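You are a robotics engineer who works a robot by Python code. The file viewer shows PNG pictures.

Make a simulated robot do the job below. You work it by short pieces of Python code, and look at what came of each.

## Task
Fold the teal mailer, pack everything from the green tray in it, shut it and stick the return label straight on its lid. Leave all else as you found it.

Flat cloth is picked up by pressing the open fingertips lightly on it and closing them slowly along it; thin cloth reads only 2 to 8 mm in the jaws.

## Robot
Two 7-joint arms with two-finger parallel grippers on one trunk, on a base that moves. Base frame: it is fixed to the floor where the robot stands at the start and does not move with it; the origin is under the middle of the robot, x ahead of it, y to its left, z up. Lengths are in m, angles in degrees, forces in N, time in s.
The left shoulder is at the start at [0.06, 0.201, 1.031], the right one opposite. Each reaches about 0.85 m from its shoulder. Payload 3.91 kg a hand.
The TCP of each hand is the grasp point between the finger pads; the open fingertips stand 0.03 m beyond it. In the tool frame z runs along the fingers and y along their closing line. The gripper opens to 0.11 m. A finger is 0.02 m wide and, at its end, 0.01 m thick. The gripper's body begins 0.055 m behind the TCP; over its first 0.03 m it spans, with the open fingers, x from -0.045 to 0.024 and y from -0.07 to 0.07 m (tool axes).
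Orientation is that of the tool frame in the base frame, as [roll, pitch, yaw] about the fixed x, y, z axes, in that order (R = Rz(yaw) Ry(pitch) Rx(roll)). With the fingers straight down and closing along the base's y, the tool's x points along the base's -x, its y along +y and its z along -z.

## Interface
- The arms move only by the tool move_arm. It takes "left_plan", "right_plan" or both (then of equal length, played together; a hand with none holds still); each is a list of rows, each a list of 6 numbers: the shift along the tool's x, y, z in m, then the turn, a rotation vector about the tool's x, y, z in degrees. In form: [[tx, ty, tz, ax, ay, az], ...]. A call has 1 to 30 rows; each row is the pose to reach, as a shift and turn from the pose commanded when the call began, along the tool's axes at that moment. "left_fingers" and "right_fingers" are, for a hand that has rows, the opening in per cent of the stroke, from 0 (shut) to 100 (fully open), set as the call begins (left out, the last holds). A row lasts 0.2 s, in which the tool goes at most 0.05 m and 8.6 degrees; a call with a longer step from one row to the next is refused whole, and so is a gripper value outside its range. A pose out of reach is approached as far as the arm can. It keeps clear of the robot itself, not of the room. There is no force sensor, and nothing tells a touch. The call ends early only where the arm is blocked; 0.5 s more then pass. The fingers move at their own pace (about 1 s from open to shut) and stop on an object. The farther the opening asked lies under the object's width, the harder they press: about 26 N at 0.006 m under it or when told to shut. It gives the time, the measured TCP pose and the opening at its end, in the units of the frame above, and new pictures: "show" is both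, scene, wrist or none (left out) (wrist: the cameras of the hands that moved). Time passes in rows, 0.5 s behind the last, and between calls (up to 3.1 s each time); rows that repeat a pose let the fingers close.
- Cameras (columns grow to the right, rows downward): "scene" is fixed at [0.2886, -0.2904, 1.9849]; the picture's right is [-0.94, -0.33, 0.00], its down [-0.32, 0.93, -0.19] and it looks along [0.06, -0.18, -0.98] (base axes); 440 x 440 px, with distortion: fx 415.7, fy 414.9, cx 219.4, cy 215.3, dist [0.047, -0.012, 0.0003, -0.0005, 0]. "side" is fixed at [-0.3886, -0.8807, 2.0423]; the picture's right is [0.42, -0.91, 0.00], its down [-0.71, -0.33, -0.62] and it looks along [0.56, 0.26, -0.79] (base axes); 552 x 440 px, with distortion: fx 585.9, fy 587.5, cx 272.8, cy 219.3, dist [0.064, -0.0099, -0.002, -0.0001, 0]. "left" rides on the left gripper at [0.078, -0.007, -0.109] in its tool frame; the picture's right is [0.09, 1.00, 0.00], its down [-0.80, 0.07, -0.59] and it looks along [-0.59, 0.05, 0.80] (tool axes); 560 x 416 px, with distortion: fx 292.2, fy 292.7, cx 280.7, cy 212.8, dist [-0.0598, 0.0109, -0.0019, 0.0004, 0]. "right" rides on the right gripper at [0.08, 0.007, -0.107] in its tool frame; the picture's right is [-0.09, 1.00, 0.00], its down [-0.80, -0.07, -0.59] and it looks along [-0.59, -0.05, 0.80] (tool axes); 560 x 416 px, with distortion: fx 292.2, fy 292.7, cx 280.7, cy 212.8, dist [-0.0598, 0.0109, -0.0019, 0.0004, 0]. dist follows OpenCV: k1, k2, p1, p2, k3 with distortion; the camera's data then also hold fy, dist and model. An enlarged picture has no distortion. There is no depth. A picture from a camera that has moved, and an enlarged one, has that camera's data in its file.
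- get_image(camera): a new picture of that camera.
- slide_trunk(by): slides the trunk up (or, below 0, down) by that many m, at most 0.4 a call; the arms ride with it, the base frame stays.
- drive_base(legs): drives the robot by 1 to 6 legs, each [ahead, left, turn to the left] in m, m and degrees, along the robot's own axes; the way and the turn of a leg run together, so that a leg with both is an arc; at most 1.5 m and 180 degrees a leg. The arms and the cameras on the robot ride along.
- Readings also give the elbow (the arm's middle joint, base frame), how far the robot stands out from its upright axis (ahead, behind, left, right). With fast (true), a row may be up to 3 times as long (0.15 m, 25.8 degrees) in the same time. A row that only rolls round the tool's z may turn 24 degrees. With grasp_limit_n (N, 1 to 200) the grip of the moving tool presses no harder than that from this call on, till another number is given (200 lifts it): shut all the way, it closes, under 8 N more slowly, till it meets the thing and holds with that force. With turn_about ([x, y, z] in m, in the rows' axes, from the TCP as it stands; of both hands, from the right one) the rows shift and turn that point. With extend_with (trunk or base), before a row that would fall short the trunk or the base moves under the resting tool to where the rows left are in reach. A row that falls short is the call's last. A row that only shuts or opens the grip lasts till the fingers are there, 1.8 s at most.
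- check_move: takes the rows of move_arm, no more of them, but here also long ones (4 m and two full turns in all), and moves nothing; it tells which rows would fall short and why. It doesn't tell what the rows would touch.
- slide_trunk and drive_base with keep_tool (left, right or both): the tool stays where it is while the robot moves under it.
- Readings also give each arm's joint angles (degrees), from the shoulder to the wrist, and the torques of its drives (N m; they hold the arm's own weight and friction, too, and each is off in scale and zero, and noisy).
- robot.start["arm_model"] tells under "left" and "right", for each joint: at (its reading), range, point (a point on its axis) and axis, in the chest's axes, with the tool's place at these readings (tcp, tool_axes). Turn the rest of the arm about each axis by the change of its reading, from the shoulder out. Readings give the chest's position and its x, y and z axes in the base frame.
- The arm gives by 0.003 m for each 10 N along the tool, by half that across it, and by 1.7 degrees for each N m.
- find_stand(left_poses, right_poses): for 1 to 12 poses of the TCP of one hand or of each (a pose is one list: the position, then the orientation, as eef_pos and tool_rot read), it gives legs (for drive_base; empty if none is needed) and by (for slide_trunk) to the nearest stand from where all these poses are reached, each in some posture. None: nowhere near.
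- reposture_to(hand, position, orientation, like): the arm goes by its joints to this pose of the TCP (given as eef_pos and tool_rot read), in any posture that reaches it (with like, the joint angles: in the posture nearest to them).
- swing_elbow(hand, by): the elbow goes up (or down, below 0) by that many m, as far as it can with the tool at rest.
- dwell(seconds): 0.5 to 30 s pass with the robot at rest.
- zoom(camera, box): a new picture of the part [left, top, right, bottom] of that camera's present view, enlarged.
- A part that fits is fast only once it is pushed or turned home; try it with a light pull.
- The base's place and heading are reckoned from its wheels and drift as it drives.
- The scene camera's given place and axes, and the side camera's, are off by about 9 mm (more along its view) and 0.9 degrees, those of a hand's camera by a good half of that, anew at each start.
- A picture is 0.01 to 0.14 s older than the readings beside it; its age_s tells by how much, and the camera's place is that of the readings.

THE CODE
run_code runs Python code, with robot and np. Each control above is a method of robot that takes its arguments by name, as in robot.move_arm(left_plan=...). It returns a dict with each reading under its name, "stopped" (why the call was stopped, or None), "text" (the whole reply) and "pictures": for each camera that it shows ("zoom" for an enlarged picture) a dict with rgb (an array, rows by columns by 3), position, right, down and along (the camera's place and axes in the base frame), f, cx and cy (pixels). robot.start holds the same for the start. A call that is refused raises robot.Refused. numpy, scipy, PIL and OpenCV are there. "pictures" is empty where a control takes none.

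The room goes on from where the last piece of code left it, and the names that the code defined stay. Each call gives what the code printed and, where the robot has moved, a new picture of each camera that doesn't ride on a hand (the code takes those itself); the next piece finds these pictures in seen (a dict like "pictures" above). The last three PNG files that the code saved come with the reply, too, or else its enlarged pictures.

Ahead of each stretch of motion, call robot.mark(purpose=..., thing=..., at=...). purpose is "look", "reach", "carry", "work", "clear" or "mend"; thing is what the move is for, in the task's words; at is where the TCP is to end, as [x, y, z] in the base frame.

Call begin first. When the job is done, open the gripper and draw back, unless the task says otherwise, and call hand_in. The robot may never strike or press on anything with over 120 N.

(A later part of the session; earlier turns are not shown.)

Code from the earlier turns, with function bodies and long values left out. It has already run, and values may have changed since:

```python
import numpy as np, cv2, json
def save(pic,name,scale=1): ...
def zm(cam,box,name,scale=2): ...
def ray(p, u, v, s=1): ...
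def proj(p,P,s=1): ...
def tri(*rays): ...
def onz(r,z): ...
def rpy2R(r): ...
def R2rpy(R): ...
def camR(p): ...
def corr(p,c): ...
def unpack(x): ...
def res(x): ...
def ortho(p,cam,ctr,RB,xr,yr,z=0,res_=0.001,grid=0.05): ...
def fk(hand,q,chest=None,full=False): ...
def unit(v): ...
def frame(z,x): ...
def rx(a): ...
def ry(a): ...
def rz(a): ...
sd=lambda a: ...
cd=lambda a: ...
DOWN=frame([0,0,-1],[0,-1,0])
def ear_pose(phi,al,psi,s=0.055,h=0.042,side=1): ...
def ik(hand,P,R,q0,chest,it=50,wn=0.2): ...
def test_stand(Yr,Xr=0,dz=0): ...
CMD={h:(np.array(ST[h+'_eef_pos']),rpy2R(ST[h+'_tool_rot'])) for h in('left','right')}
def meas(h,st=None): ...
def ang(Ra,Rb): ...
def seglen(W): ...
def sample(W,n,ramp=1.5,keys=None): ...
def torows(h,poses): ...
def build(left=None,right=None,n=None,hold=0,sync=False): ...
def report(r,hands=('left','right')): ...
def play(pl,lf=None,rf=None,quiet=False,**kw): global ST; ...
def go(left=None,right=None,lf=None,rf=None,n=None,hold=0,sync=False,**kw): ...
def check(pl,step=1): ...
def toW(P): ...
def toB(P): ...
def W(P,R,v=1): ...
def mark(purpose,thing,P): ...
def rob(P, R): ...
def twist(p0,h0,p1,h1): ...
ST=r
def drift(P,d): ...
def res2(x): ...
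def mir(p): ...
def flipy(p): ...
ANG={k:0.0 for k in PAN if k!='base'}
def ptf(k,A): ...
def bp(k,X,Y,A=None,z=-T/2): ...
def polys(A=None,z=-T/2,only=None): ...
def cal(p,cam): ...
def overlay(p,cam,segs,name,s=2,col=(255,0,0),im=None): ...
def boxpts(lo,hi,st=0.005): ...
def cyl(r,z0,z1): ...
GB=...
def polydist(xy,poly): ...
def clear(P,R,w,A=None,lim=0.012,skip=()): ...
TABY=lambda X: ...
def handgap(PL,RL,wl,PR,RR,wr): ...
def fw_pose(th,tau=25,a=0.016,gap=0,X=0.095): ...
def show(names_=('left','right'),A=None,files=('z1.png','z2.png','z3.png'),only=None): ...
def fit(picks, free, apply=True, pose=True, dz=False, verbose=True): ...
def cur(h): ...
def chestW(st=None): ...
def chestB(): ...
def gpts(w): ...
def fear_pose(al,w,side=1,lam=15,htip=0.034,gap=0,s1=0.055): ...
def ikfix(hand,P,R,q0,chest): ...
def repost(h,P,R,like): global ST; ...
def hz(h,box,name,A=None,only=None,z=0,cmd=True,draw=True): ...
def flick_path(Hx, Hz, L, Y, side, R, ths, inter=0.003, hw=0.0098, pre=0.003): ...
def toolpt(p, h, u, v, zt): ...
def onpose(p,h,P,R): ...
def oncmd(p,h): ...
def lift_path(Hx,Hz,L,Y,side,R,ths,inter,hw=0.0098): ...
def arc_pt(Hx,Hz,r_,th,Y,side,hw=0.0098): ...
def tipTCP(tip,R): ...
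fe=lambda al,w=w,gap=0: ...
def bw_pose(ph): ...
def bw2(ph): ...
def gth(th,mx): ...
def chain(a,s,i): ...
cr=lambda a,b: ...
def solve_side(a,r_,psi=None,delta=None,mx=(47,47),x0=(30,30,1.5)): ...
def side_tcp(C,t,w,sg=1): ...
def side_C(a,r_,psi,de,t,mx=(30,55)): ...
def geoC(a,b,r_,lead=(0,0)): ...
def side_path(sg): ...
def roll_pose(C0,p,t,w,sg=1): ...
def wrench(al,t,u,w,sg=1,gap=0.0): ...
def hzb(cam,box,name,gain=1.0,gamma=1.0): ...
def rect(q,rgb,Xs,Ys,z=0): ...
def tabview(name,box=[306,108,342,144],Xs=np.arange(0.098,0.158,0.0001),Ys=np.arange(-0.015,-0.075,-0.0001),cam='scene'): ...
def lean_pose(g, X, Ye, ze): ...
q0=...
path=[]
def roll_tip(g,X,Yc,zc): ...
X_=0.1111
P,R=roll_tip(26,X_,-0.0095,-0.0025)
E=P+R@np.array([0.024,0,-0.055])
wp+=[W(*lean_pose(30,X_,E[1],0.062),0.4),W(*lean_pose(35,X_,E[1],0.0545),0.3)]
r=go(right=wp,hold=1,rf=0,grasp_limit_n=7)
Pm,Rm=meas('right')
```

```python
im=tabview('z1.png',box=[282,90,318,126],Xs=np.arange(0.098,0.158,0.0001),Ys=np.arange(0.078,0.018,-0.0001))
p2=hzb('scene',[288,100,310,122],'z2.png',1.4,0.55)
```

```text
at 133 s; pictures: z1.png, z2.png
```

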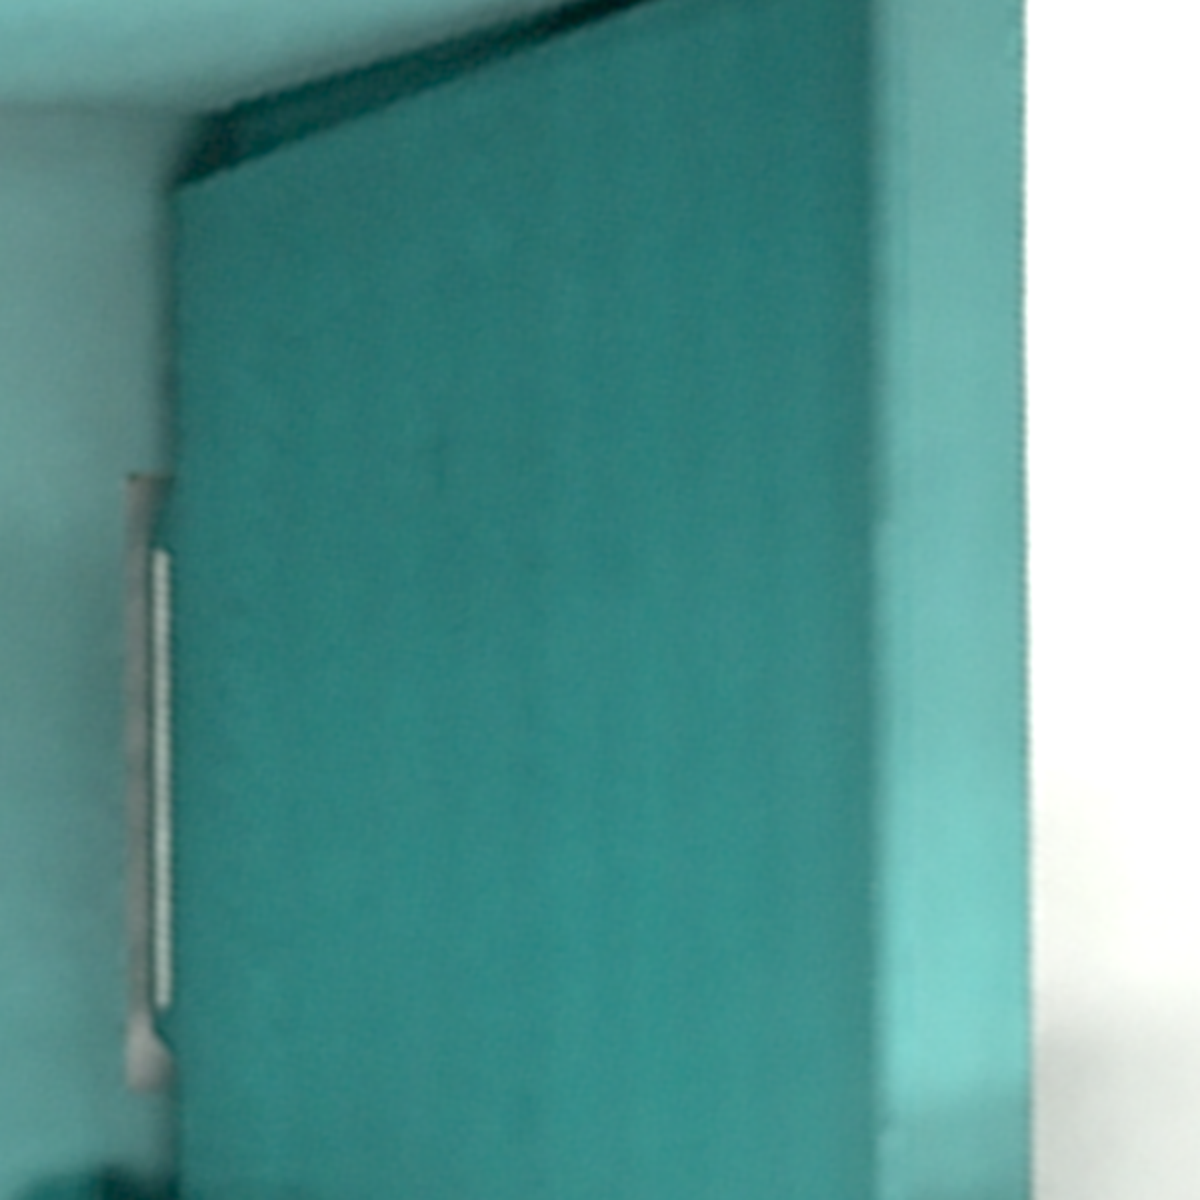

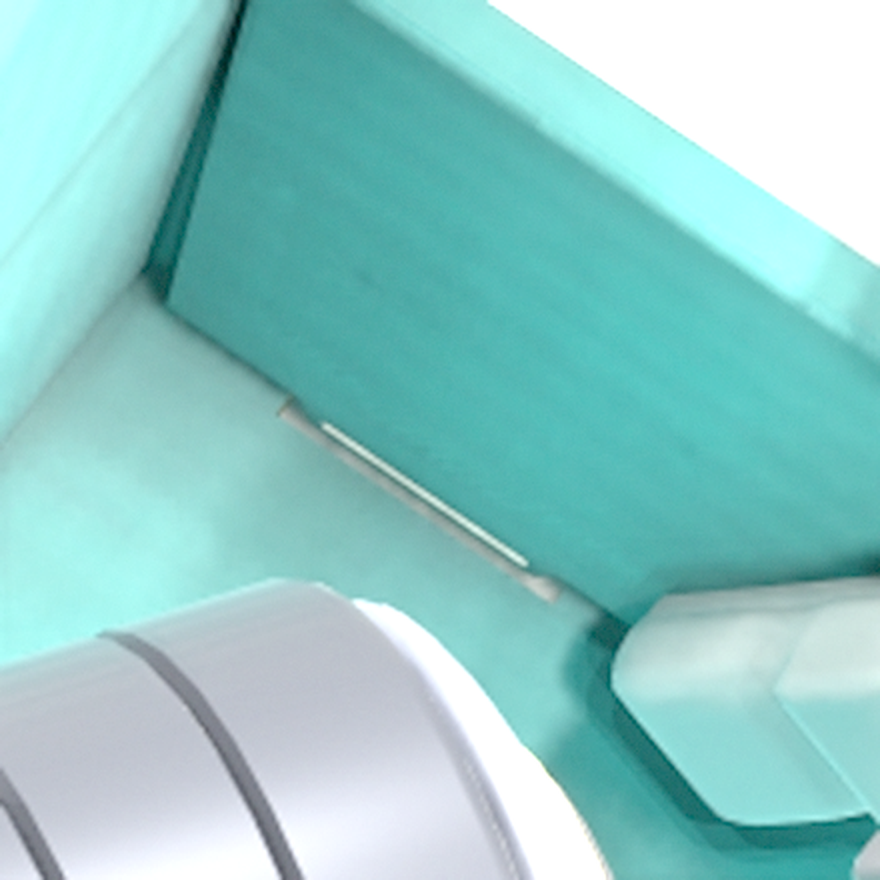

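```python
r=go(right=[W(*lean_pose(37.5,X_,E[1],0.043),0.15)],hold=1)
print([l for l in r['text'].split('\n') if not any(k in l for k in ('left_','right_','chest','trunk','robot x','stands','time_s'))])
Pm,Rm=meas('right'); print('edge',toB(Pm+Rm@np.array([0.024,0,-0.055])),'tip corner',toB(Pm+Rm@np.array([0.01,0,0.03])))
im=tabview('z1.png',box=[282,90,318,126],Xs=np.arange(0.098,0.158,0.0001),Ys=np.arange(0.078,0.018,-0.0001))
p2=hzb('side',[380,305,410,335],'z2.png',1.2,0.7)
```

```text
t 134.0 stopped None
left B [-92.1  -2.9  85.8] meas-cmd mm [0.9 0.5 6.9] deg [ 0.6  -0.1   0.23] w 0.0243 q [-14.4, 40.2, 4.5, 81.1, -24.2, 66.6, -55.5] tau [-2.12, -9.95, 0.37, -1.01, -0.15, 1.13, -0.27]
right B [110.3  -7.4  35.9] meas-cmd mm [-0.8 -0.6 21.9] deg [-3.2   0.16  0.35] w 0.0094 q [-41.4, 40.5, -34.0, 109.0, -23.0, 6.9, 30.4] tau [0.24, 4.64, 2.08, 5.2, 0.22, 0.42, 0.19]
chest [-0.2561, -0.5295, 1.0312]
["right joints allow a turn about the tool's z of: [250.0, -300.0]"]
edge [ 0.1107 -0.0582  0.0678] tip corner [0.1102 0.0012 0.0055]
at 134 s; pictures: scene, side, z1.png, z2.png
```

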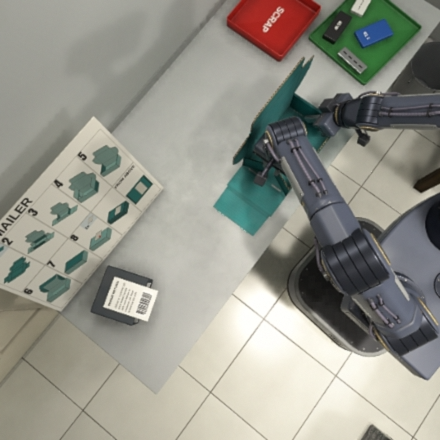

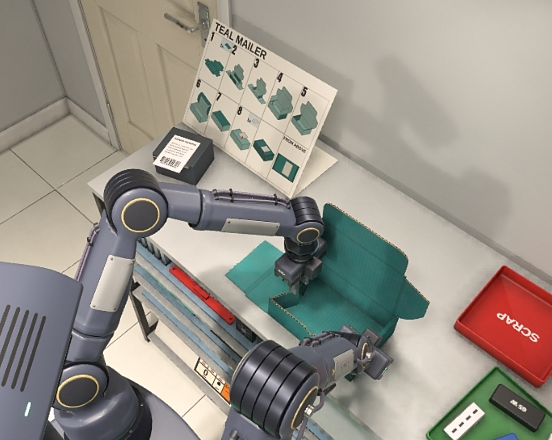

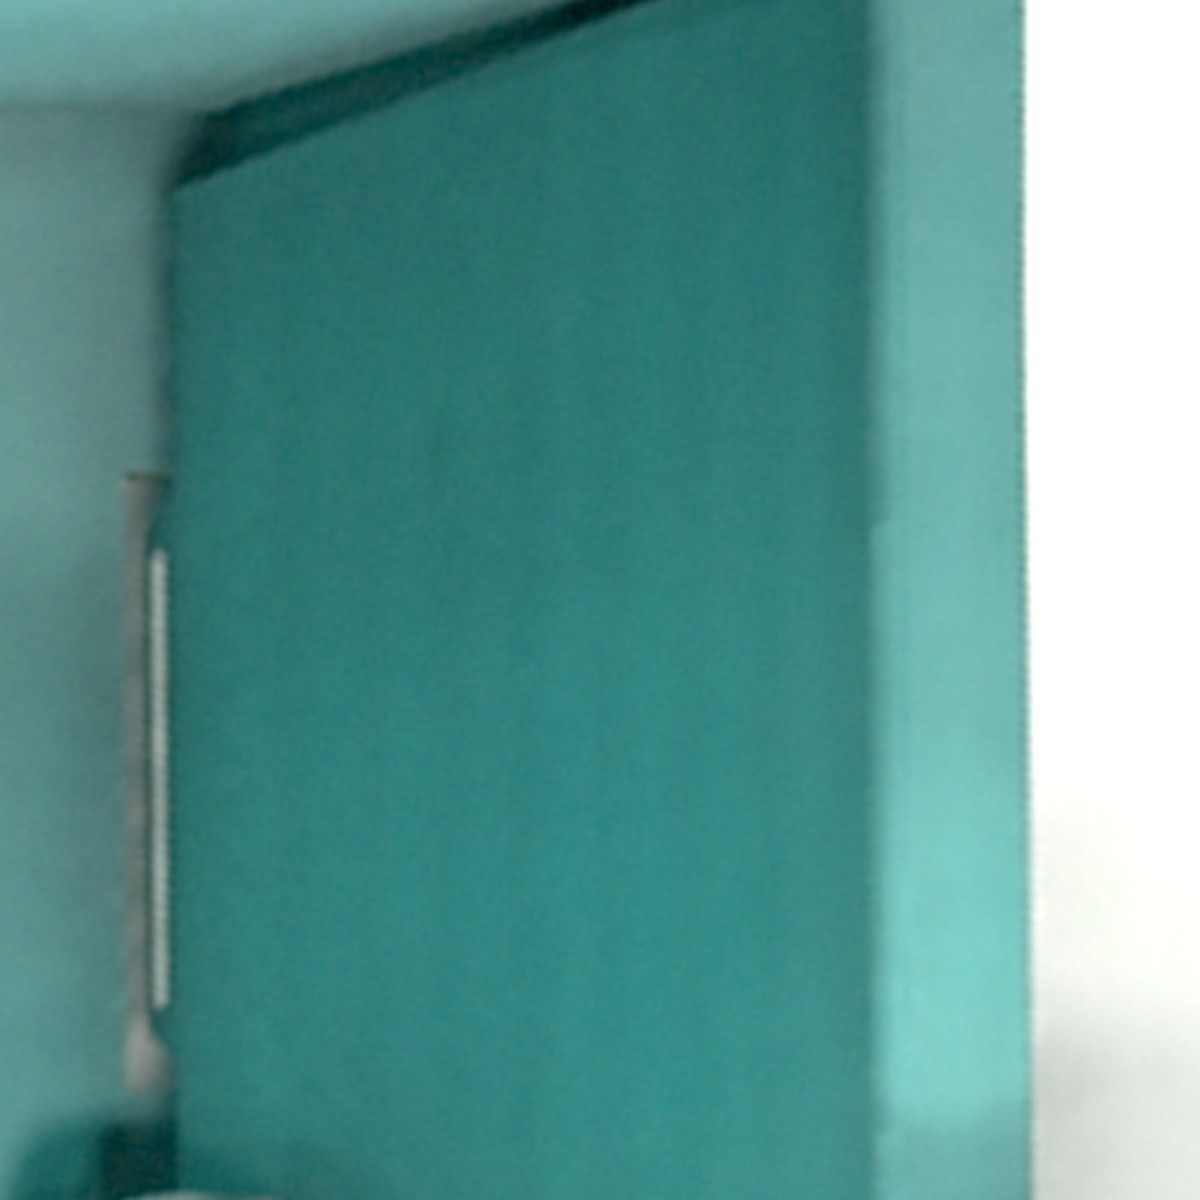

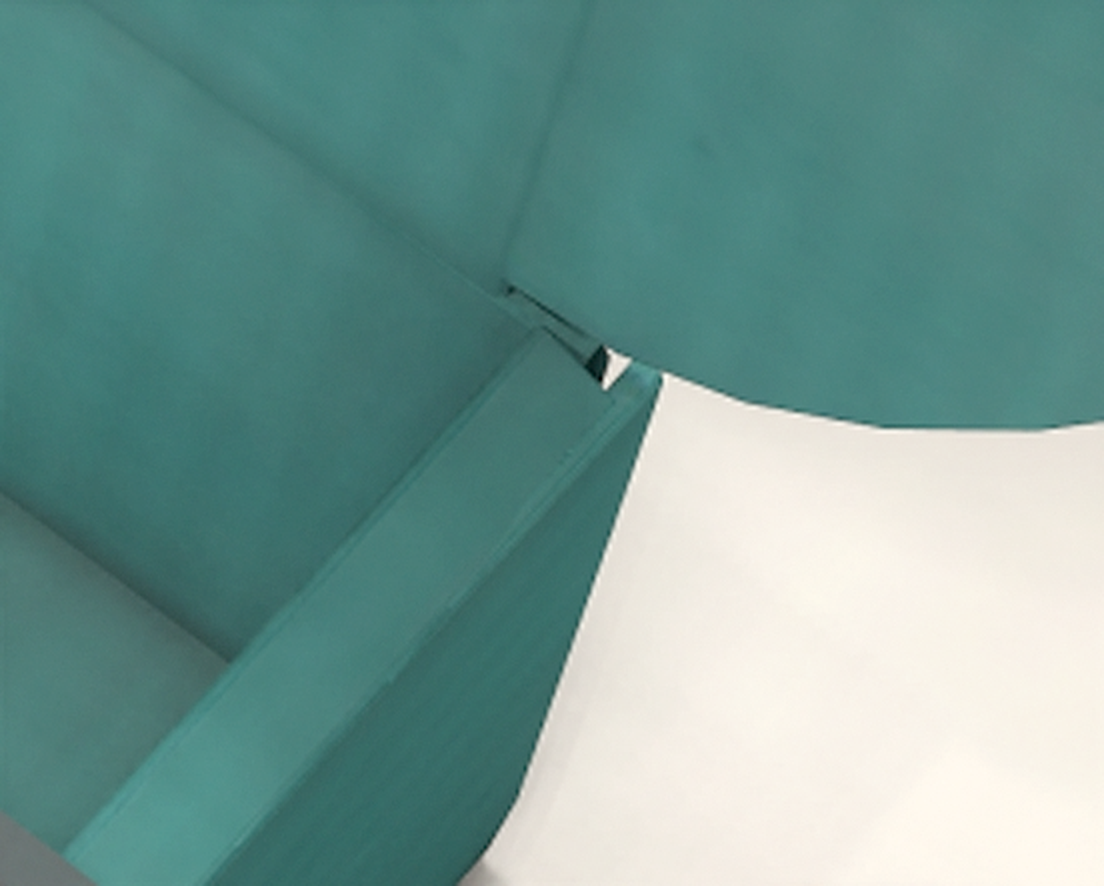

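```python
mark('work','teal mailer: right tabs',toW(lean_pose(33,X_,E[1],0.063)[0]))
r=go(right=[W(*lean_pose(33,X_,E[1],0.063),0.25)],quiet=True)
r=play(build(right=[W(*lean_pose(33,X_,E[1],0.063))],n=2),rf=100*0.012/0.11)
print([l for l in r['text'].split('\n') if not any(k in l for k in ('left_','right_','chest','trunk','robot x','stands','time_s'))])
Pm,Rm=meas('right'); print('edge',toB(Pm+Rm@np.array([0.024,0,-0.055])),'tip corner',toB(Pm+Rm@np.array([0.01,0,0.03])))
im=tabview('z1.png',box=[282,90,318,126],Xs=np.arange(0.098,0.158,0.0001),Ys=np.arange(0.078,0.018,-0.0001))
p2=hzb('side',[380,305,410,335],'z2.png',1.2,0.7)
```

```text
t 136.4 stopped None
left B [-92.1  -2.6  85.8] meas-cmd mm [0.9 0.8 6.9] deg [0.3  0.   0.23] w 0.0241 q [-14.4, 40.1, 4.5, 81.0, -24.1, 67.0, -55.6] tau [-1.89, -9.4, 0.11, -1.73, -0.36, 0.5, -0.25]
right B [110.9  -8.6  36.5] meas-cmd mm [-0.2  0.7  6.6] deg [-0.8   0.34 -0.05] w 0.0154 q [-39.8, 39.4, -31.8, 107.9, -21.9, 10.7, 28.7] tau [-2.84, -6.26, -0.12, -2.16, 0.09, -0.37, 0.13]
chest [-0.2561, -0.5298, 1.0311]
["right joints allow a turn about the tool's z of: [230.0, -250.0]"]
edge [ 0.111  -0.0582  0.0703] tip corner [ 0.1107 -0.0011  0.0058]
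at 136 s; pictures: scene, side, z1.png, z2.png
```

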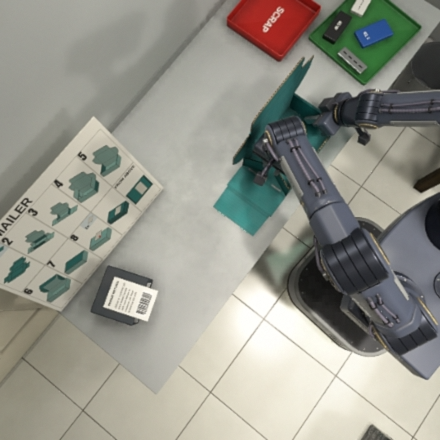

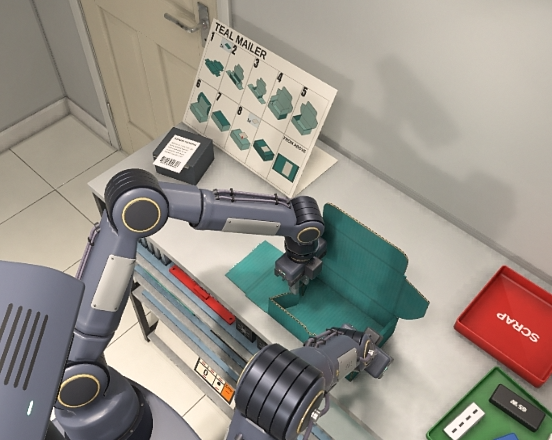

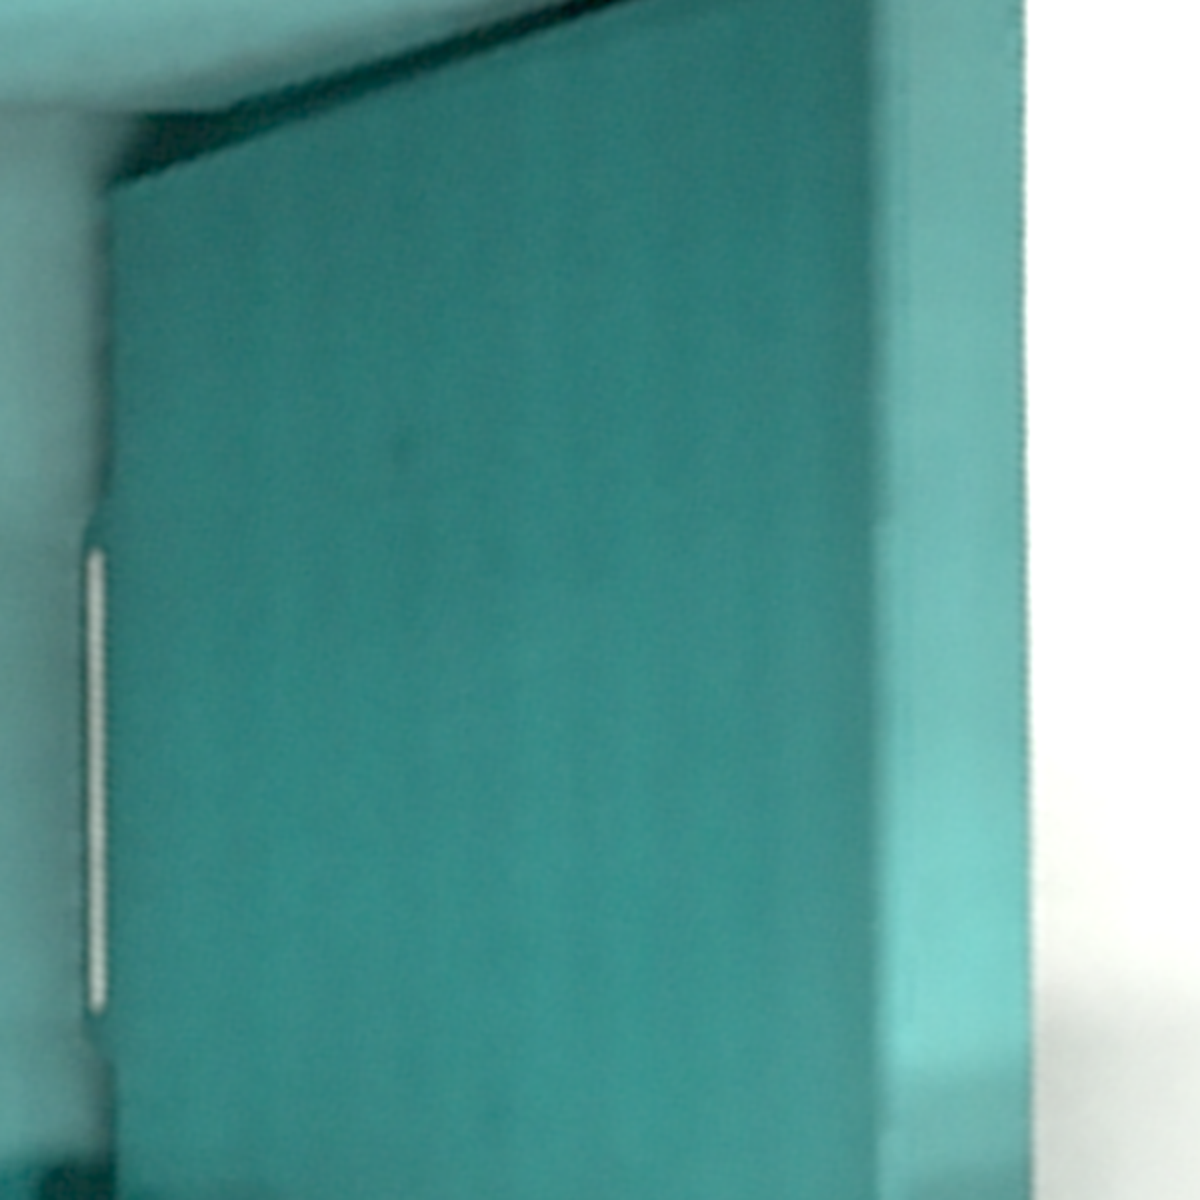

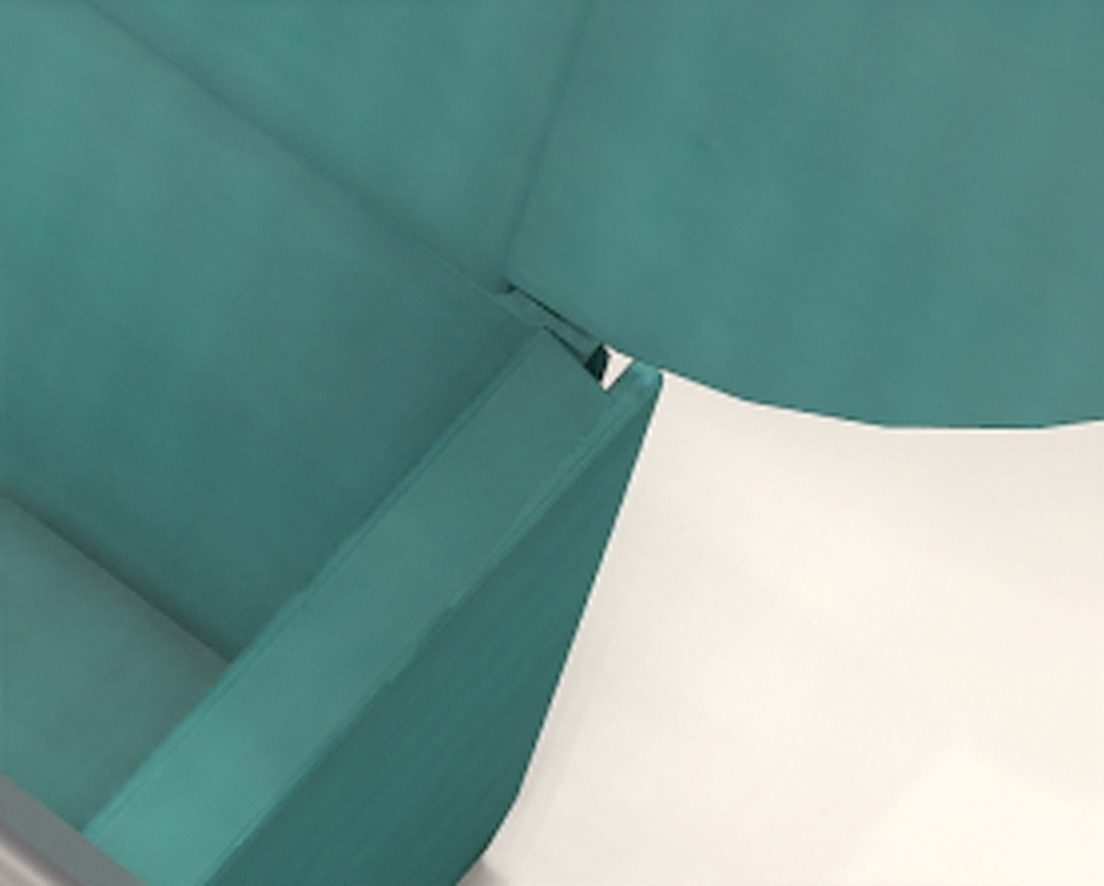

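```python
PL,RL=cur('left')
mark('mend','teal mailer: long walls',toW(PL+[0,0,0.003]))
plA=build(right=[W(*lean_pose(33,X_,E[1],0.072))],n=2,hold=3); plB=build(left=[W(PL+[0,0,0.003],RL)],n=3)
pl={'right':plA['right'],'left':[CMD['left']]*2+plB['left']}
r=play(pl,lf=100*0.0315/0.11)
im=tabview('z1.png',box=[282,90,318,126],Xs=np.arange(0.098,0.158,0.0001),Ys=np.arange(0.078,0.018,-0.0001))
p2=hzb('side',[380,305,410,335],'z2.png',1.2,0.7); pL=hz('left',[0,0,560,416],'z3.png',draw=False)
```

```text
t 138.2 stopped None
left B [-92.4  -2.   87.6] meas-cmd mm [0.6 1.4 5.7] deg [0.5  0.   0.23] w 0.0298 q [-14.6, 39.8, 4.6, 81.0, -24.1, 67.3, -55.5] tau [-2.43, -10.16, 0.13, -1.99, -0.51, 0.5, -0.17]
right B [110.   -9.6  39.3] meas-cmd mm [-1.1 -0.4  0.4] deg [-0.2   0.25 -0.21] w 0.0127 q [-41.3, 39.3, -33.1, 108.4, -21.9, 10.3, 29.3] tau [-2.69, -11.12, -0.19, -3.91, -0.14, -0.34, -0.04]
chest [-0.255, -0.53, 1.031]
at 138 s; pictures: scene, side, z1.png, z2.png, z3.png
```

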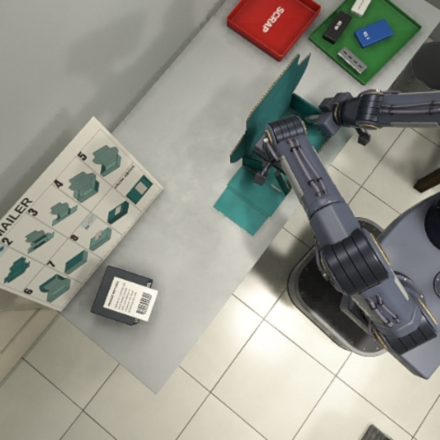

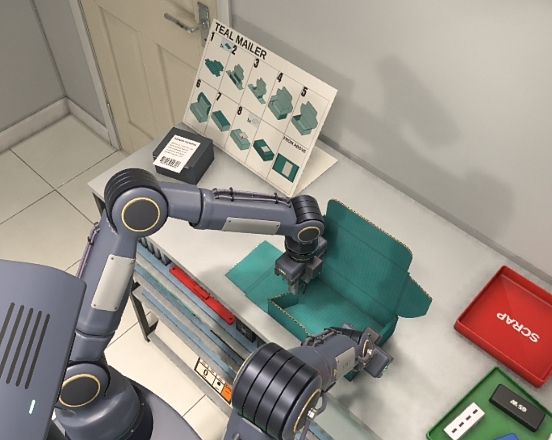

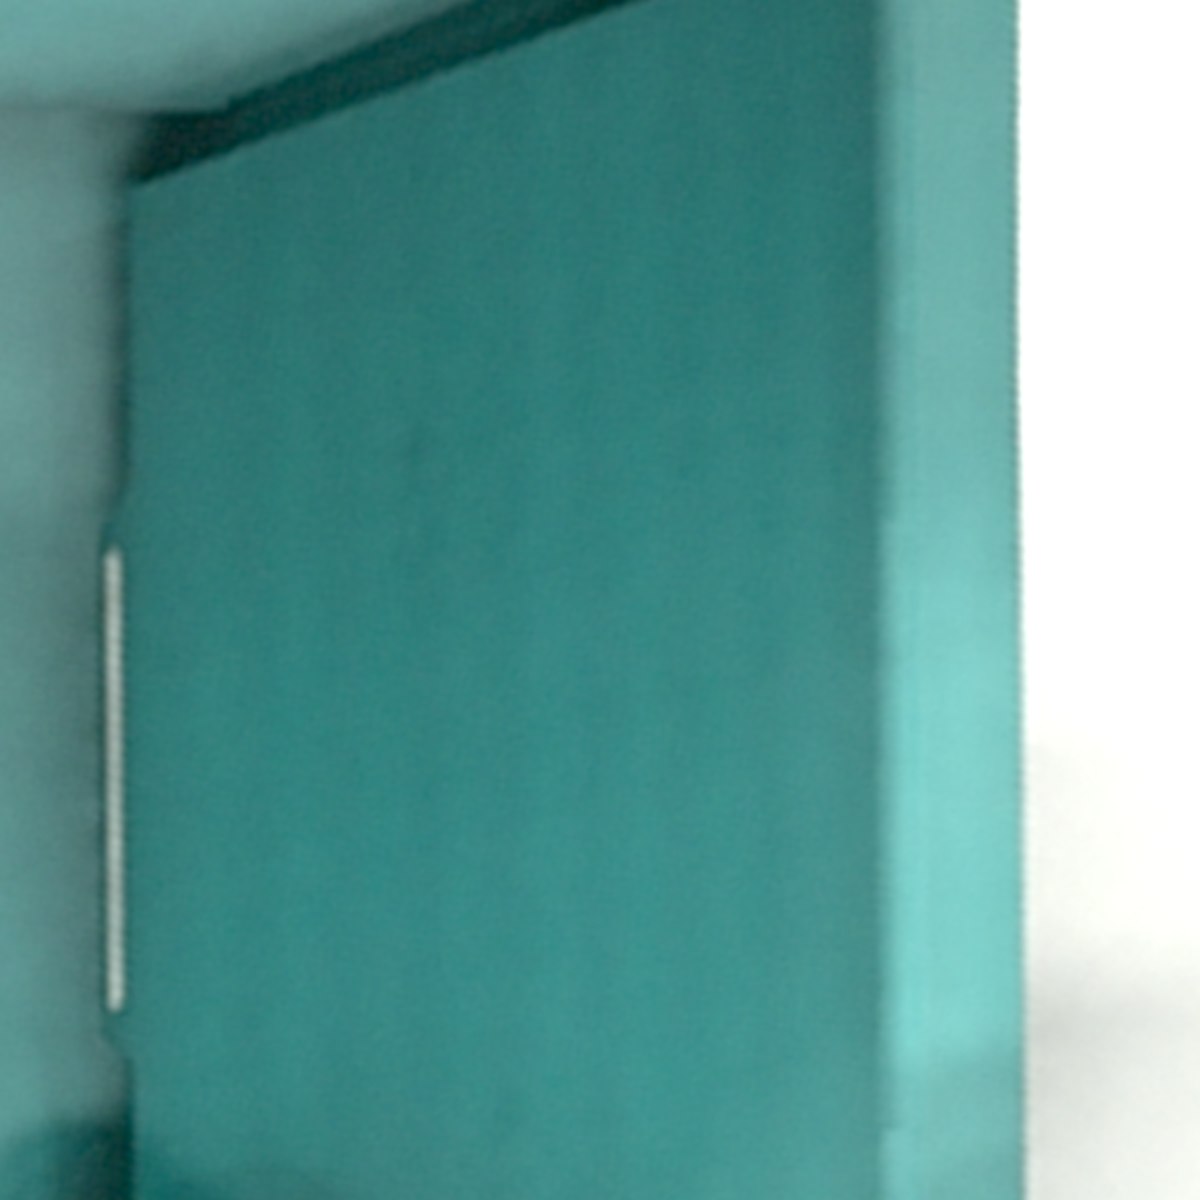

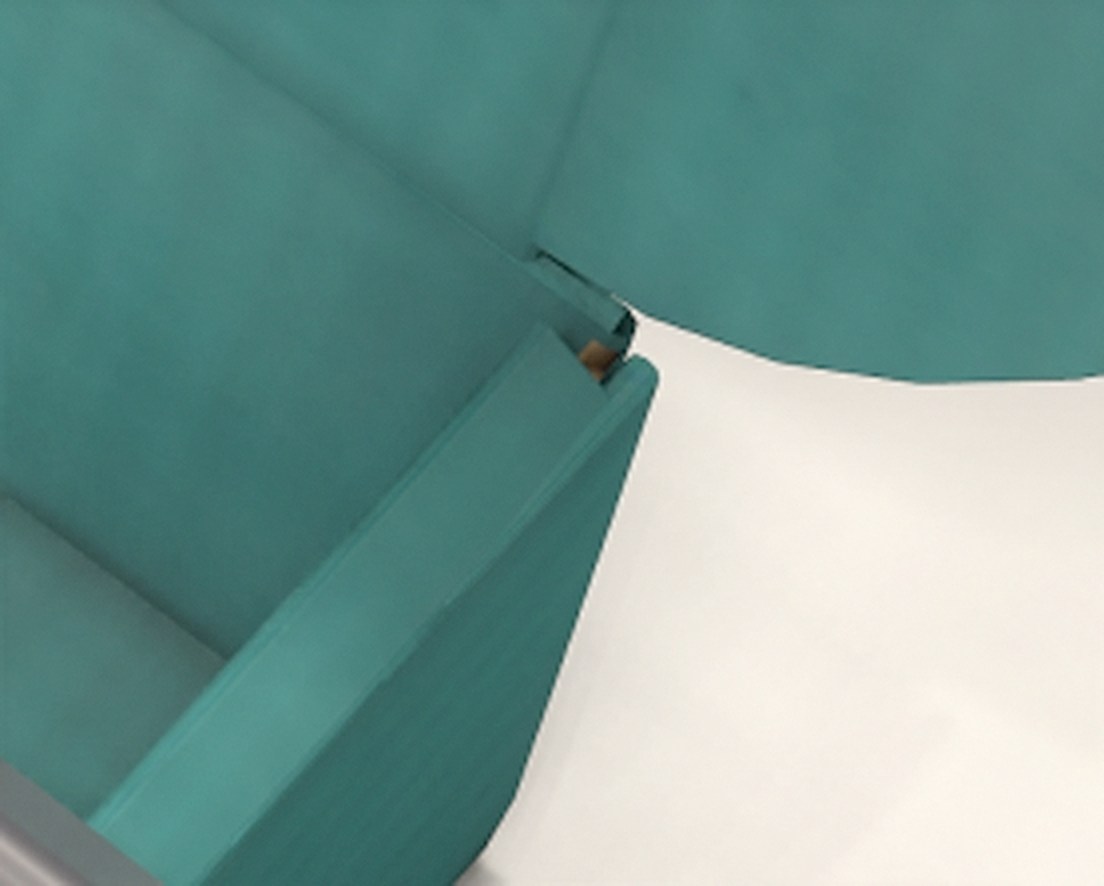

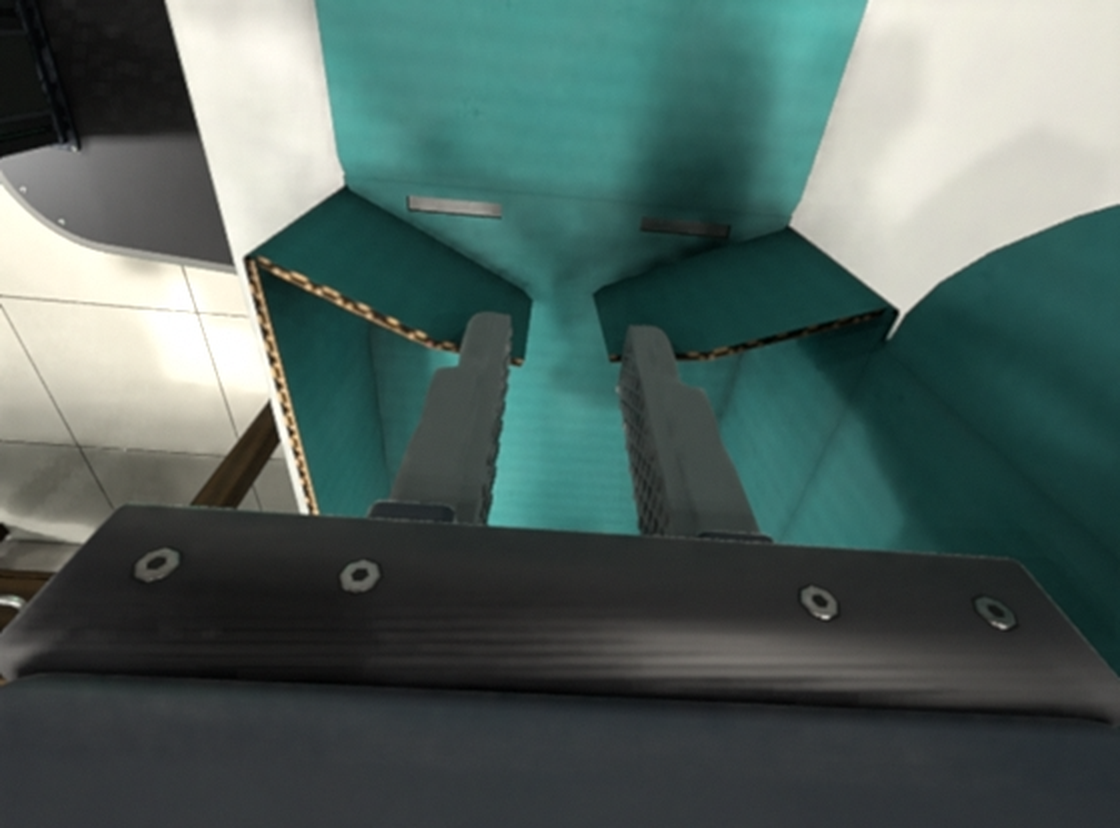

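```python
mark('work','teal mailer: right tabs',toW(lean_pose(35,X_,E[1],0.054)[0]))
pl=build(right=[W(*lean_pose(35,X_,E[1],0.054),0.15)],hold=1); pl['right']=[CMD['right']]*3+pl['right']
r=play(pl,rf=0,grasp_limit_n=10)
print([l for l in r['text'].split('\n') if not any(k in l for k in ('left_','right_','chest','trunk','robot x','stands','time_s'))])
Pm,Rm=meas('right'); print('edge',toB(Pm+Rm@np.array([0.024,0,-0.055])),'tip corner',toB(Pm+Rm@np.array([0.01,0,0.03])))
im=tabview('z1.png',box=[282,90,318,126],Xs=np.arange(0.098,0.158,0.0001),Ys=np.arange(0.078,0.018,-0.0001))
p2=hzb('side',[380,305,410,335],'z2.png',1.2,0.7); p3=hzb('right',[150,100,430,310],'z3.png',1.1,0.7)
```

```text
t 140.6 stopped None
left B [-92.6  -2.5  87.7] meas-cmd mm [0.4 0.9 5.8] deg [0.6  0.   0.23] w 0.0299 q [-14.5, 40.0, 4.5, 80.9, -24.1, 67.2, -55.5] tau [-2.19, -9.93, 0.39, -1.55, -0.17, 0.96, -0.26]
right B [109.3  -8.6  35.4] meas-cmd mm [-1.8 -0.4 12.7] deg [-0.9   0.25  0.3 ] w 0.0093 q [-41.4, 40.1, -33.9, 109.1, -22.2, 7.5, 29.6] tau [0.91, 1.57, 0.87, 4.55, 0.23, 1.52, 0.12]
chest [-0.2564, -0.5283, 1.03]
["right joints allow a turn about the tool's z of: [230.0, -250.0]"]
edge [ 0.1097 -0.0593  0.0675] tip corner [ 0.1091 -0.      0.005 ]
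at 141 s; pictures: scene, side, z1.png, z2.png, z3.png
```

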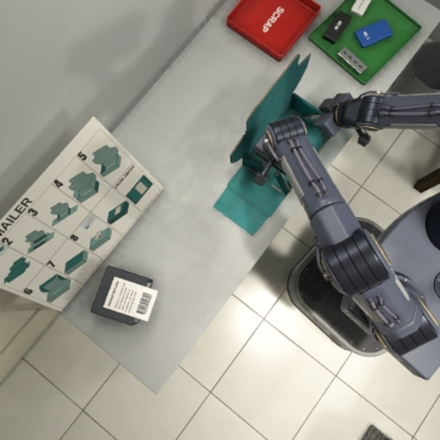

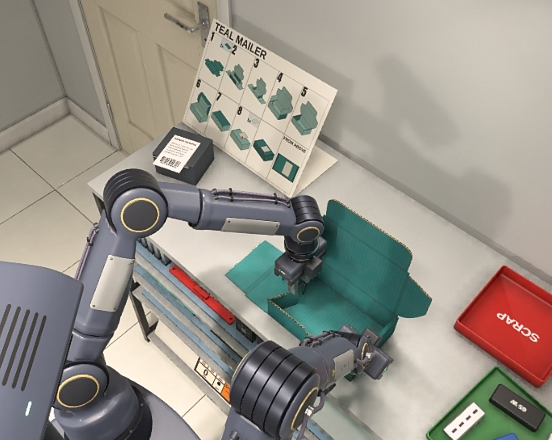

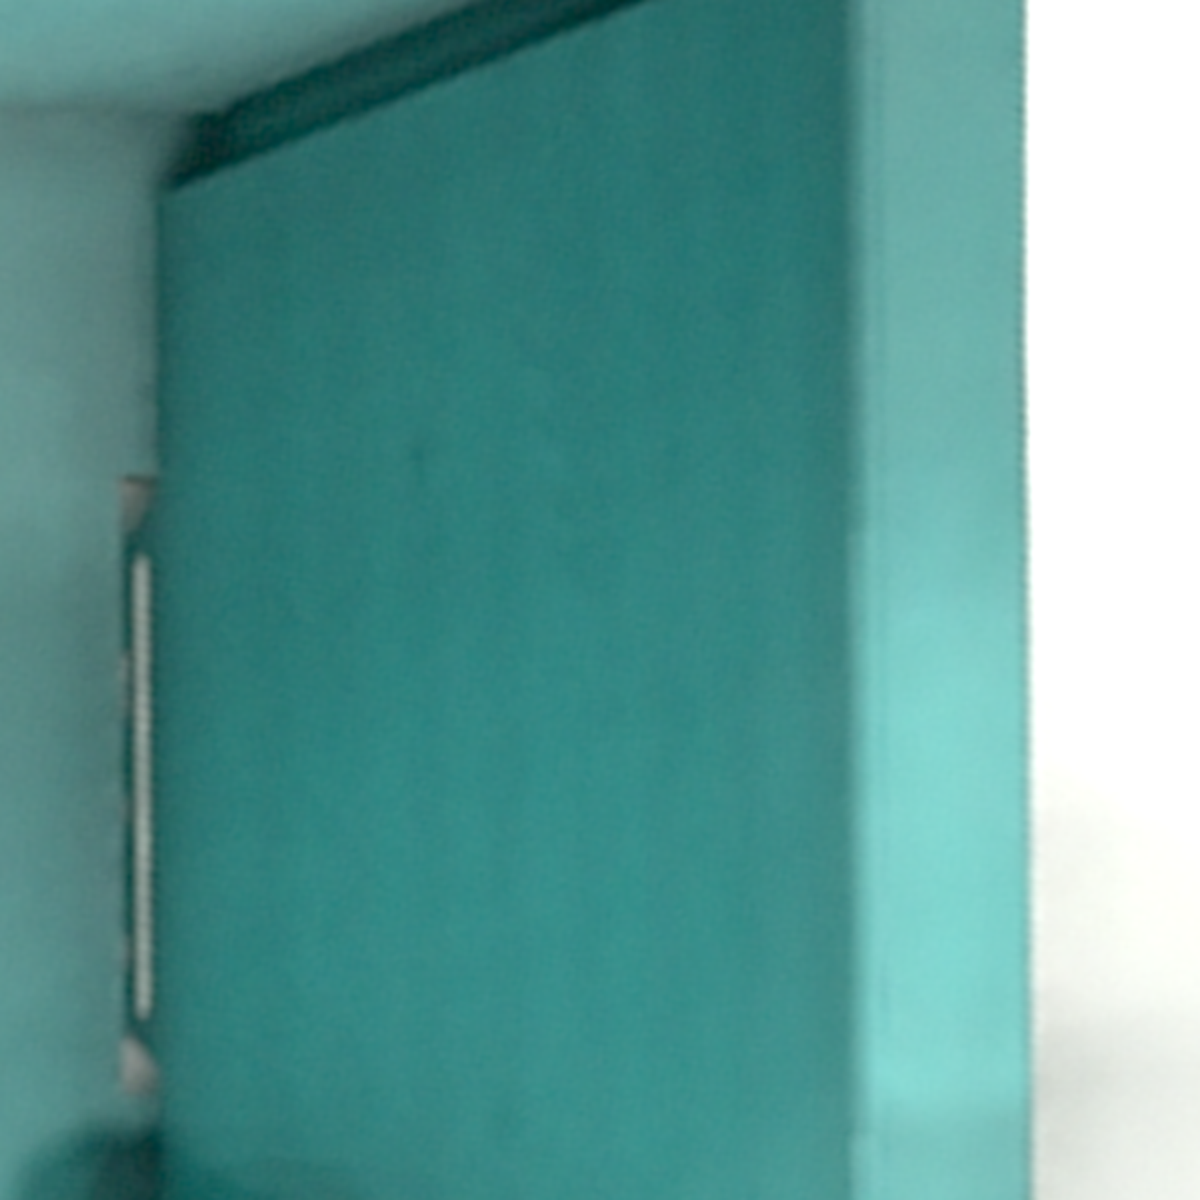

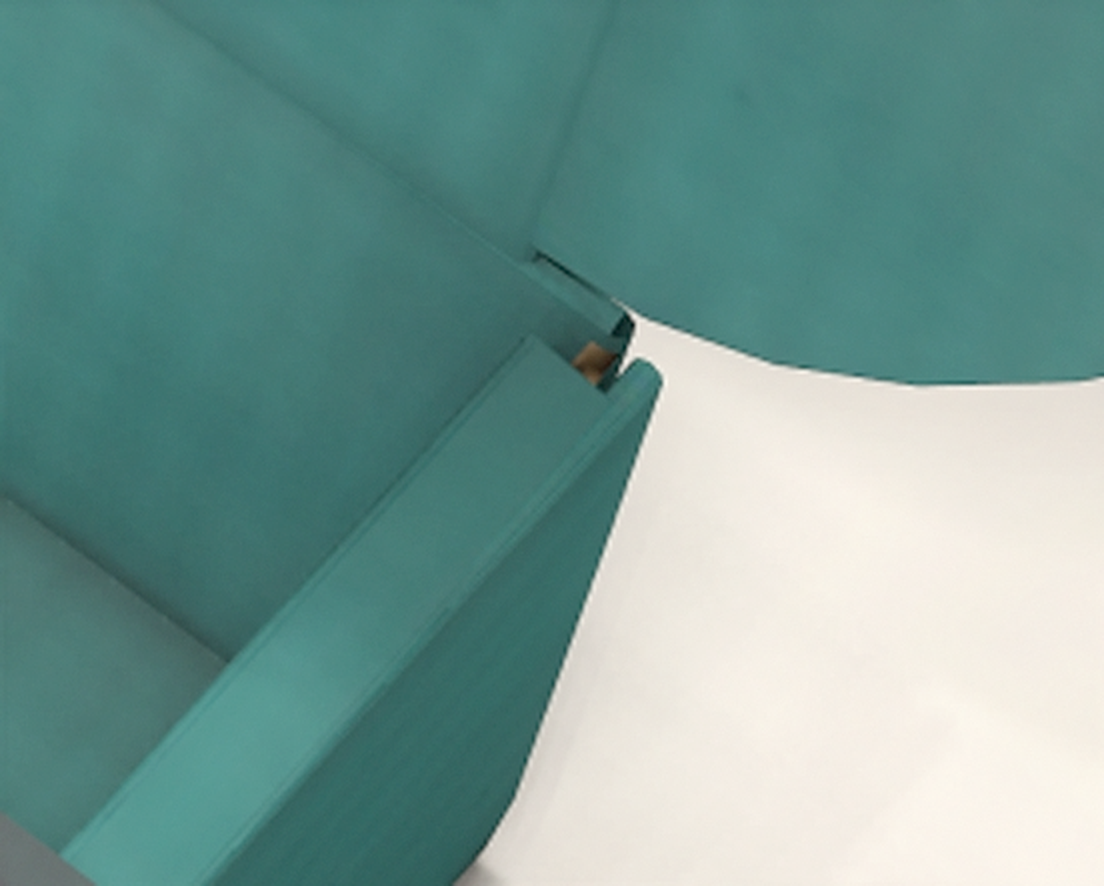

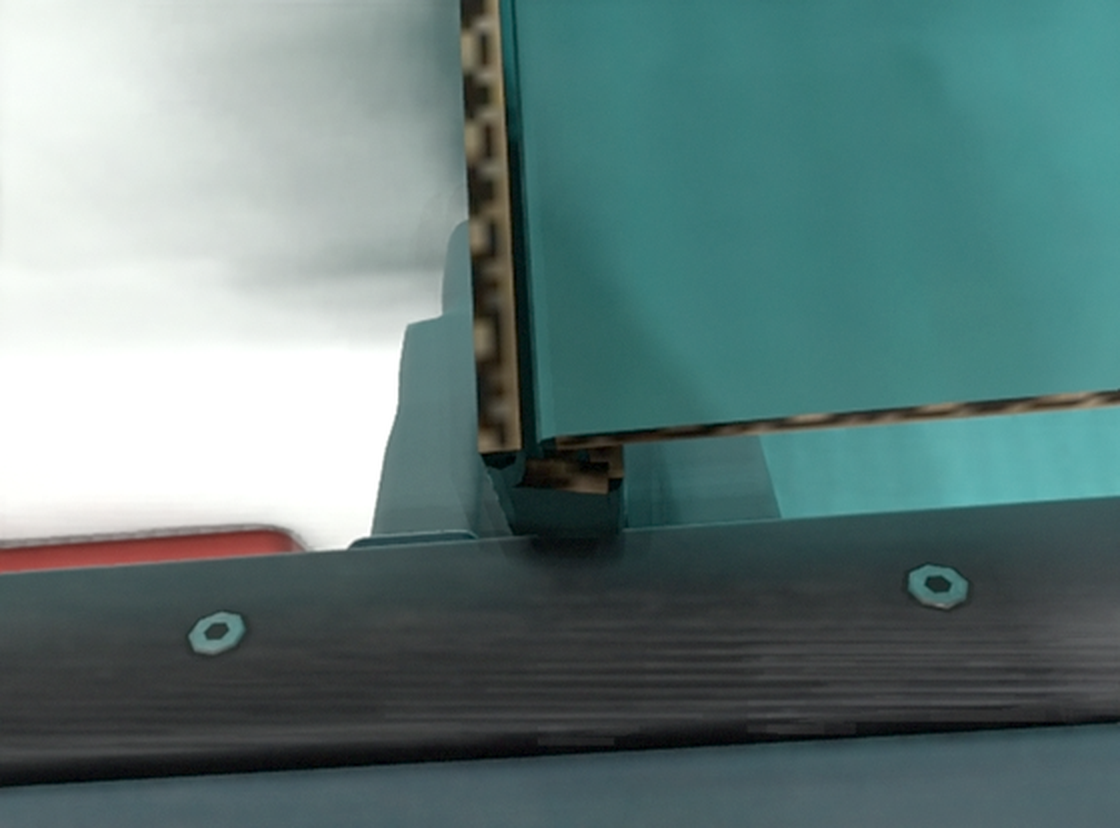

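```python
r=go(right=[W(*lean_pose(36.5,X_,E[1],0.046),0.15)])
print([l for l in r['text'].split('\n') if not any(k in l for k in ('left_','right_','chest','trunk','robot x','stands','time_s'))])
Pm,Rm=meas('right'); print('edge',toB(Pm+Rm@np.array([0.024,0,-0.055])),'tip corner',toB(Pm+Rm@np.array([0.01,0,0.03])))
im=tabview('z1.png',box=[282,90,318,126],Xs=np.arange(0.098,0.158,0.0001),Ys=np.arange(0.078,0.018,-0.0001))
p3=hzb('right',[245,185,335,252],'z3.png',1.3,0.6)
```

```text
t 141.5 stopped None
left B [-92.5  -2.8  88.2] meas-cmd mm [0.5 0.6 6.3] deg [0.7  0.   0.23] w 0.03 q [-14.5, 40.0, 4.5, 80.9, -24.1, 67.1, -55.5] tau [-2.24, -10.0, 0.44, -1.34, -0.19, 0.94, -0.26]
right B [110.2  -8.4  35.1] meas-cmd mm [-0.9 -1.1 19. ] deg [-1.9  -0.    0.23] w 0.0093 q [-42.2, 40.7, -34.9, 109.3, -22.4, 6.5, 30.1] tau [2.26, 6.33, 2.76, 8.74, 0.42, 2.43, 0.34]
chest [-0.2566, -0.5281, 1.0301]
["right joints allow a turn about the tool's z of: [320.0, -340.0]"]
edge [ 0.1104 -0.0594  0.0668] tip corner [0.1102 0.0004 0.0047]
at 141 s; pictures: scene, side, z1.png, z3.png
```

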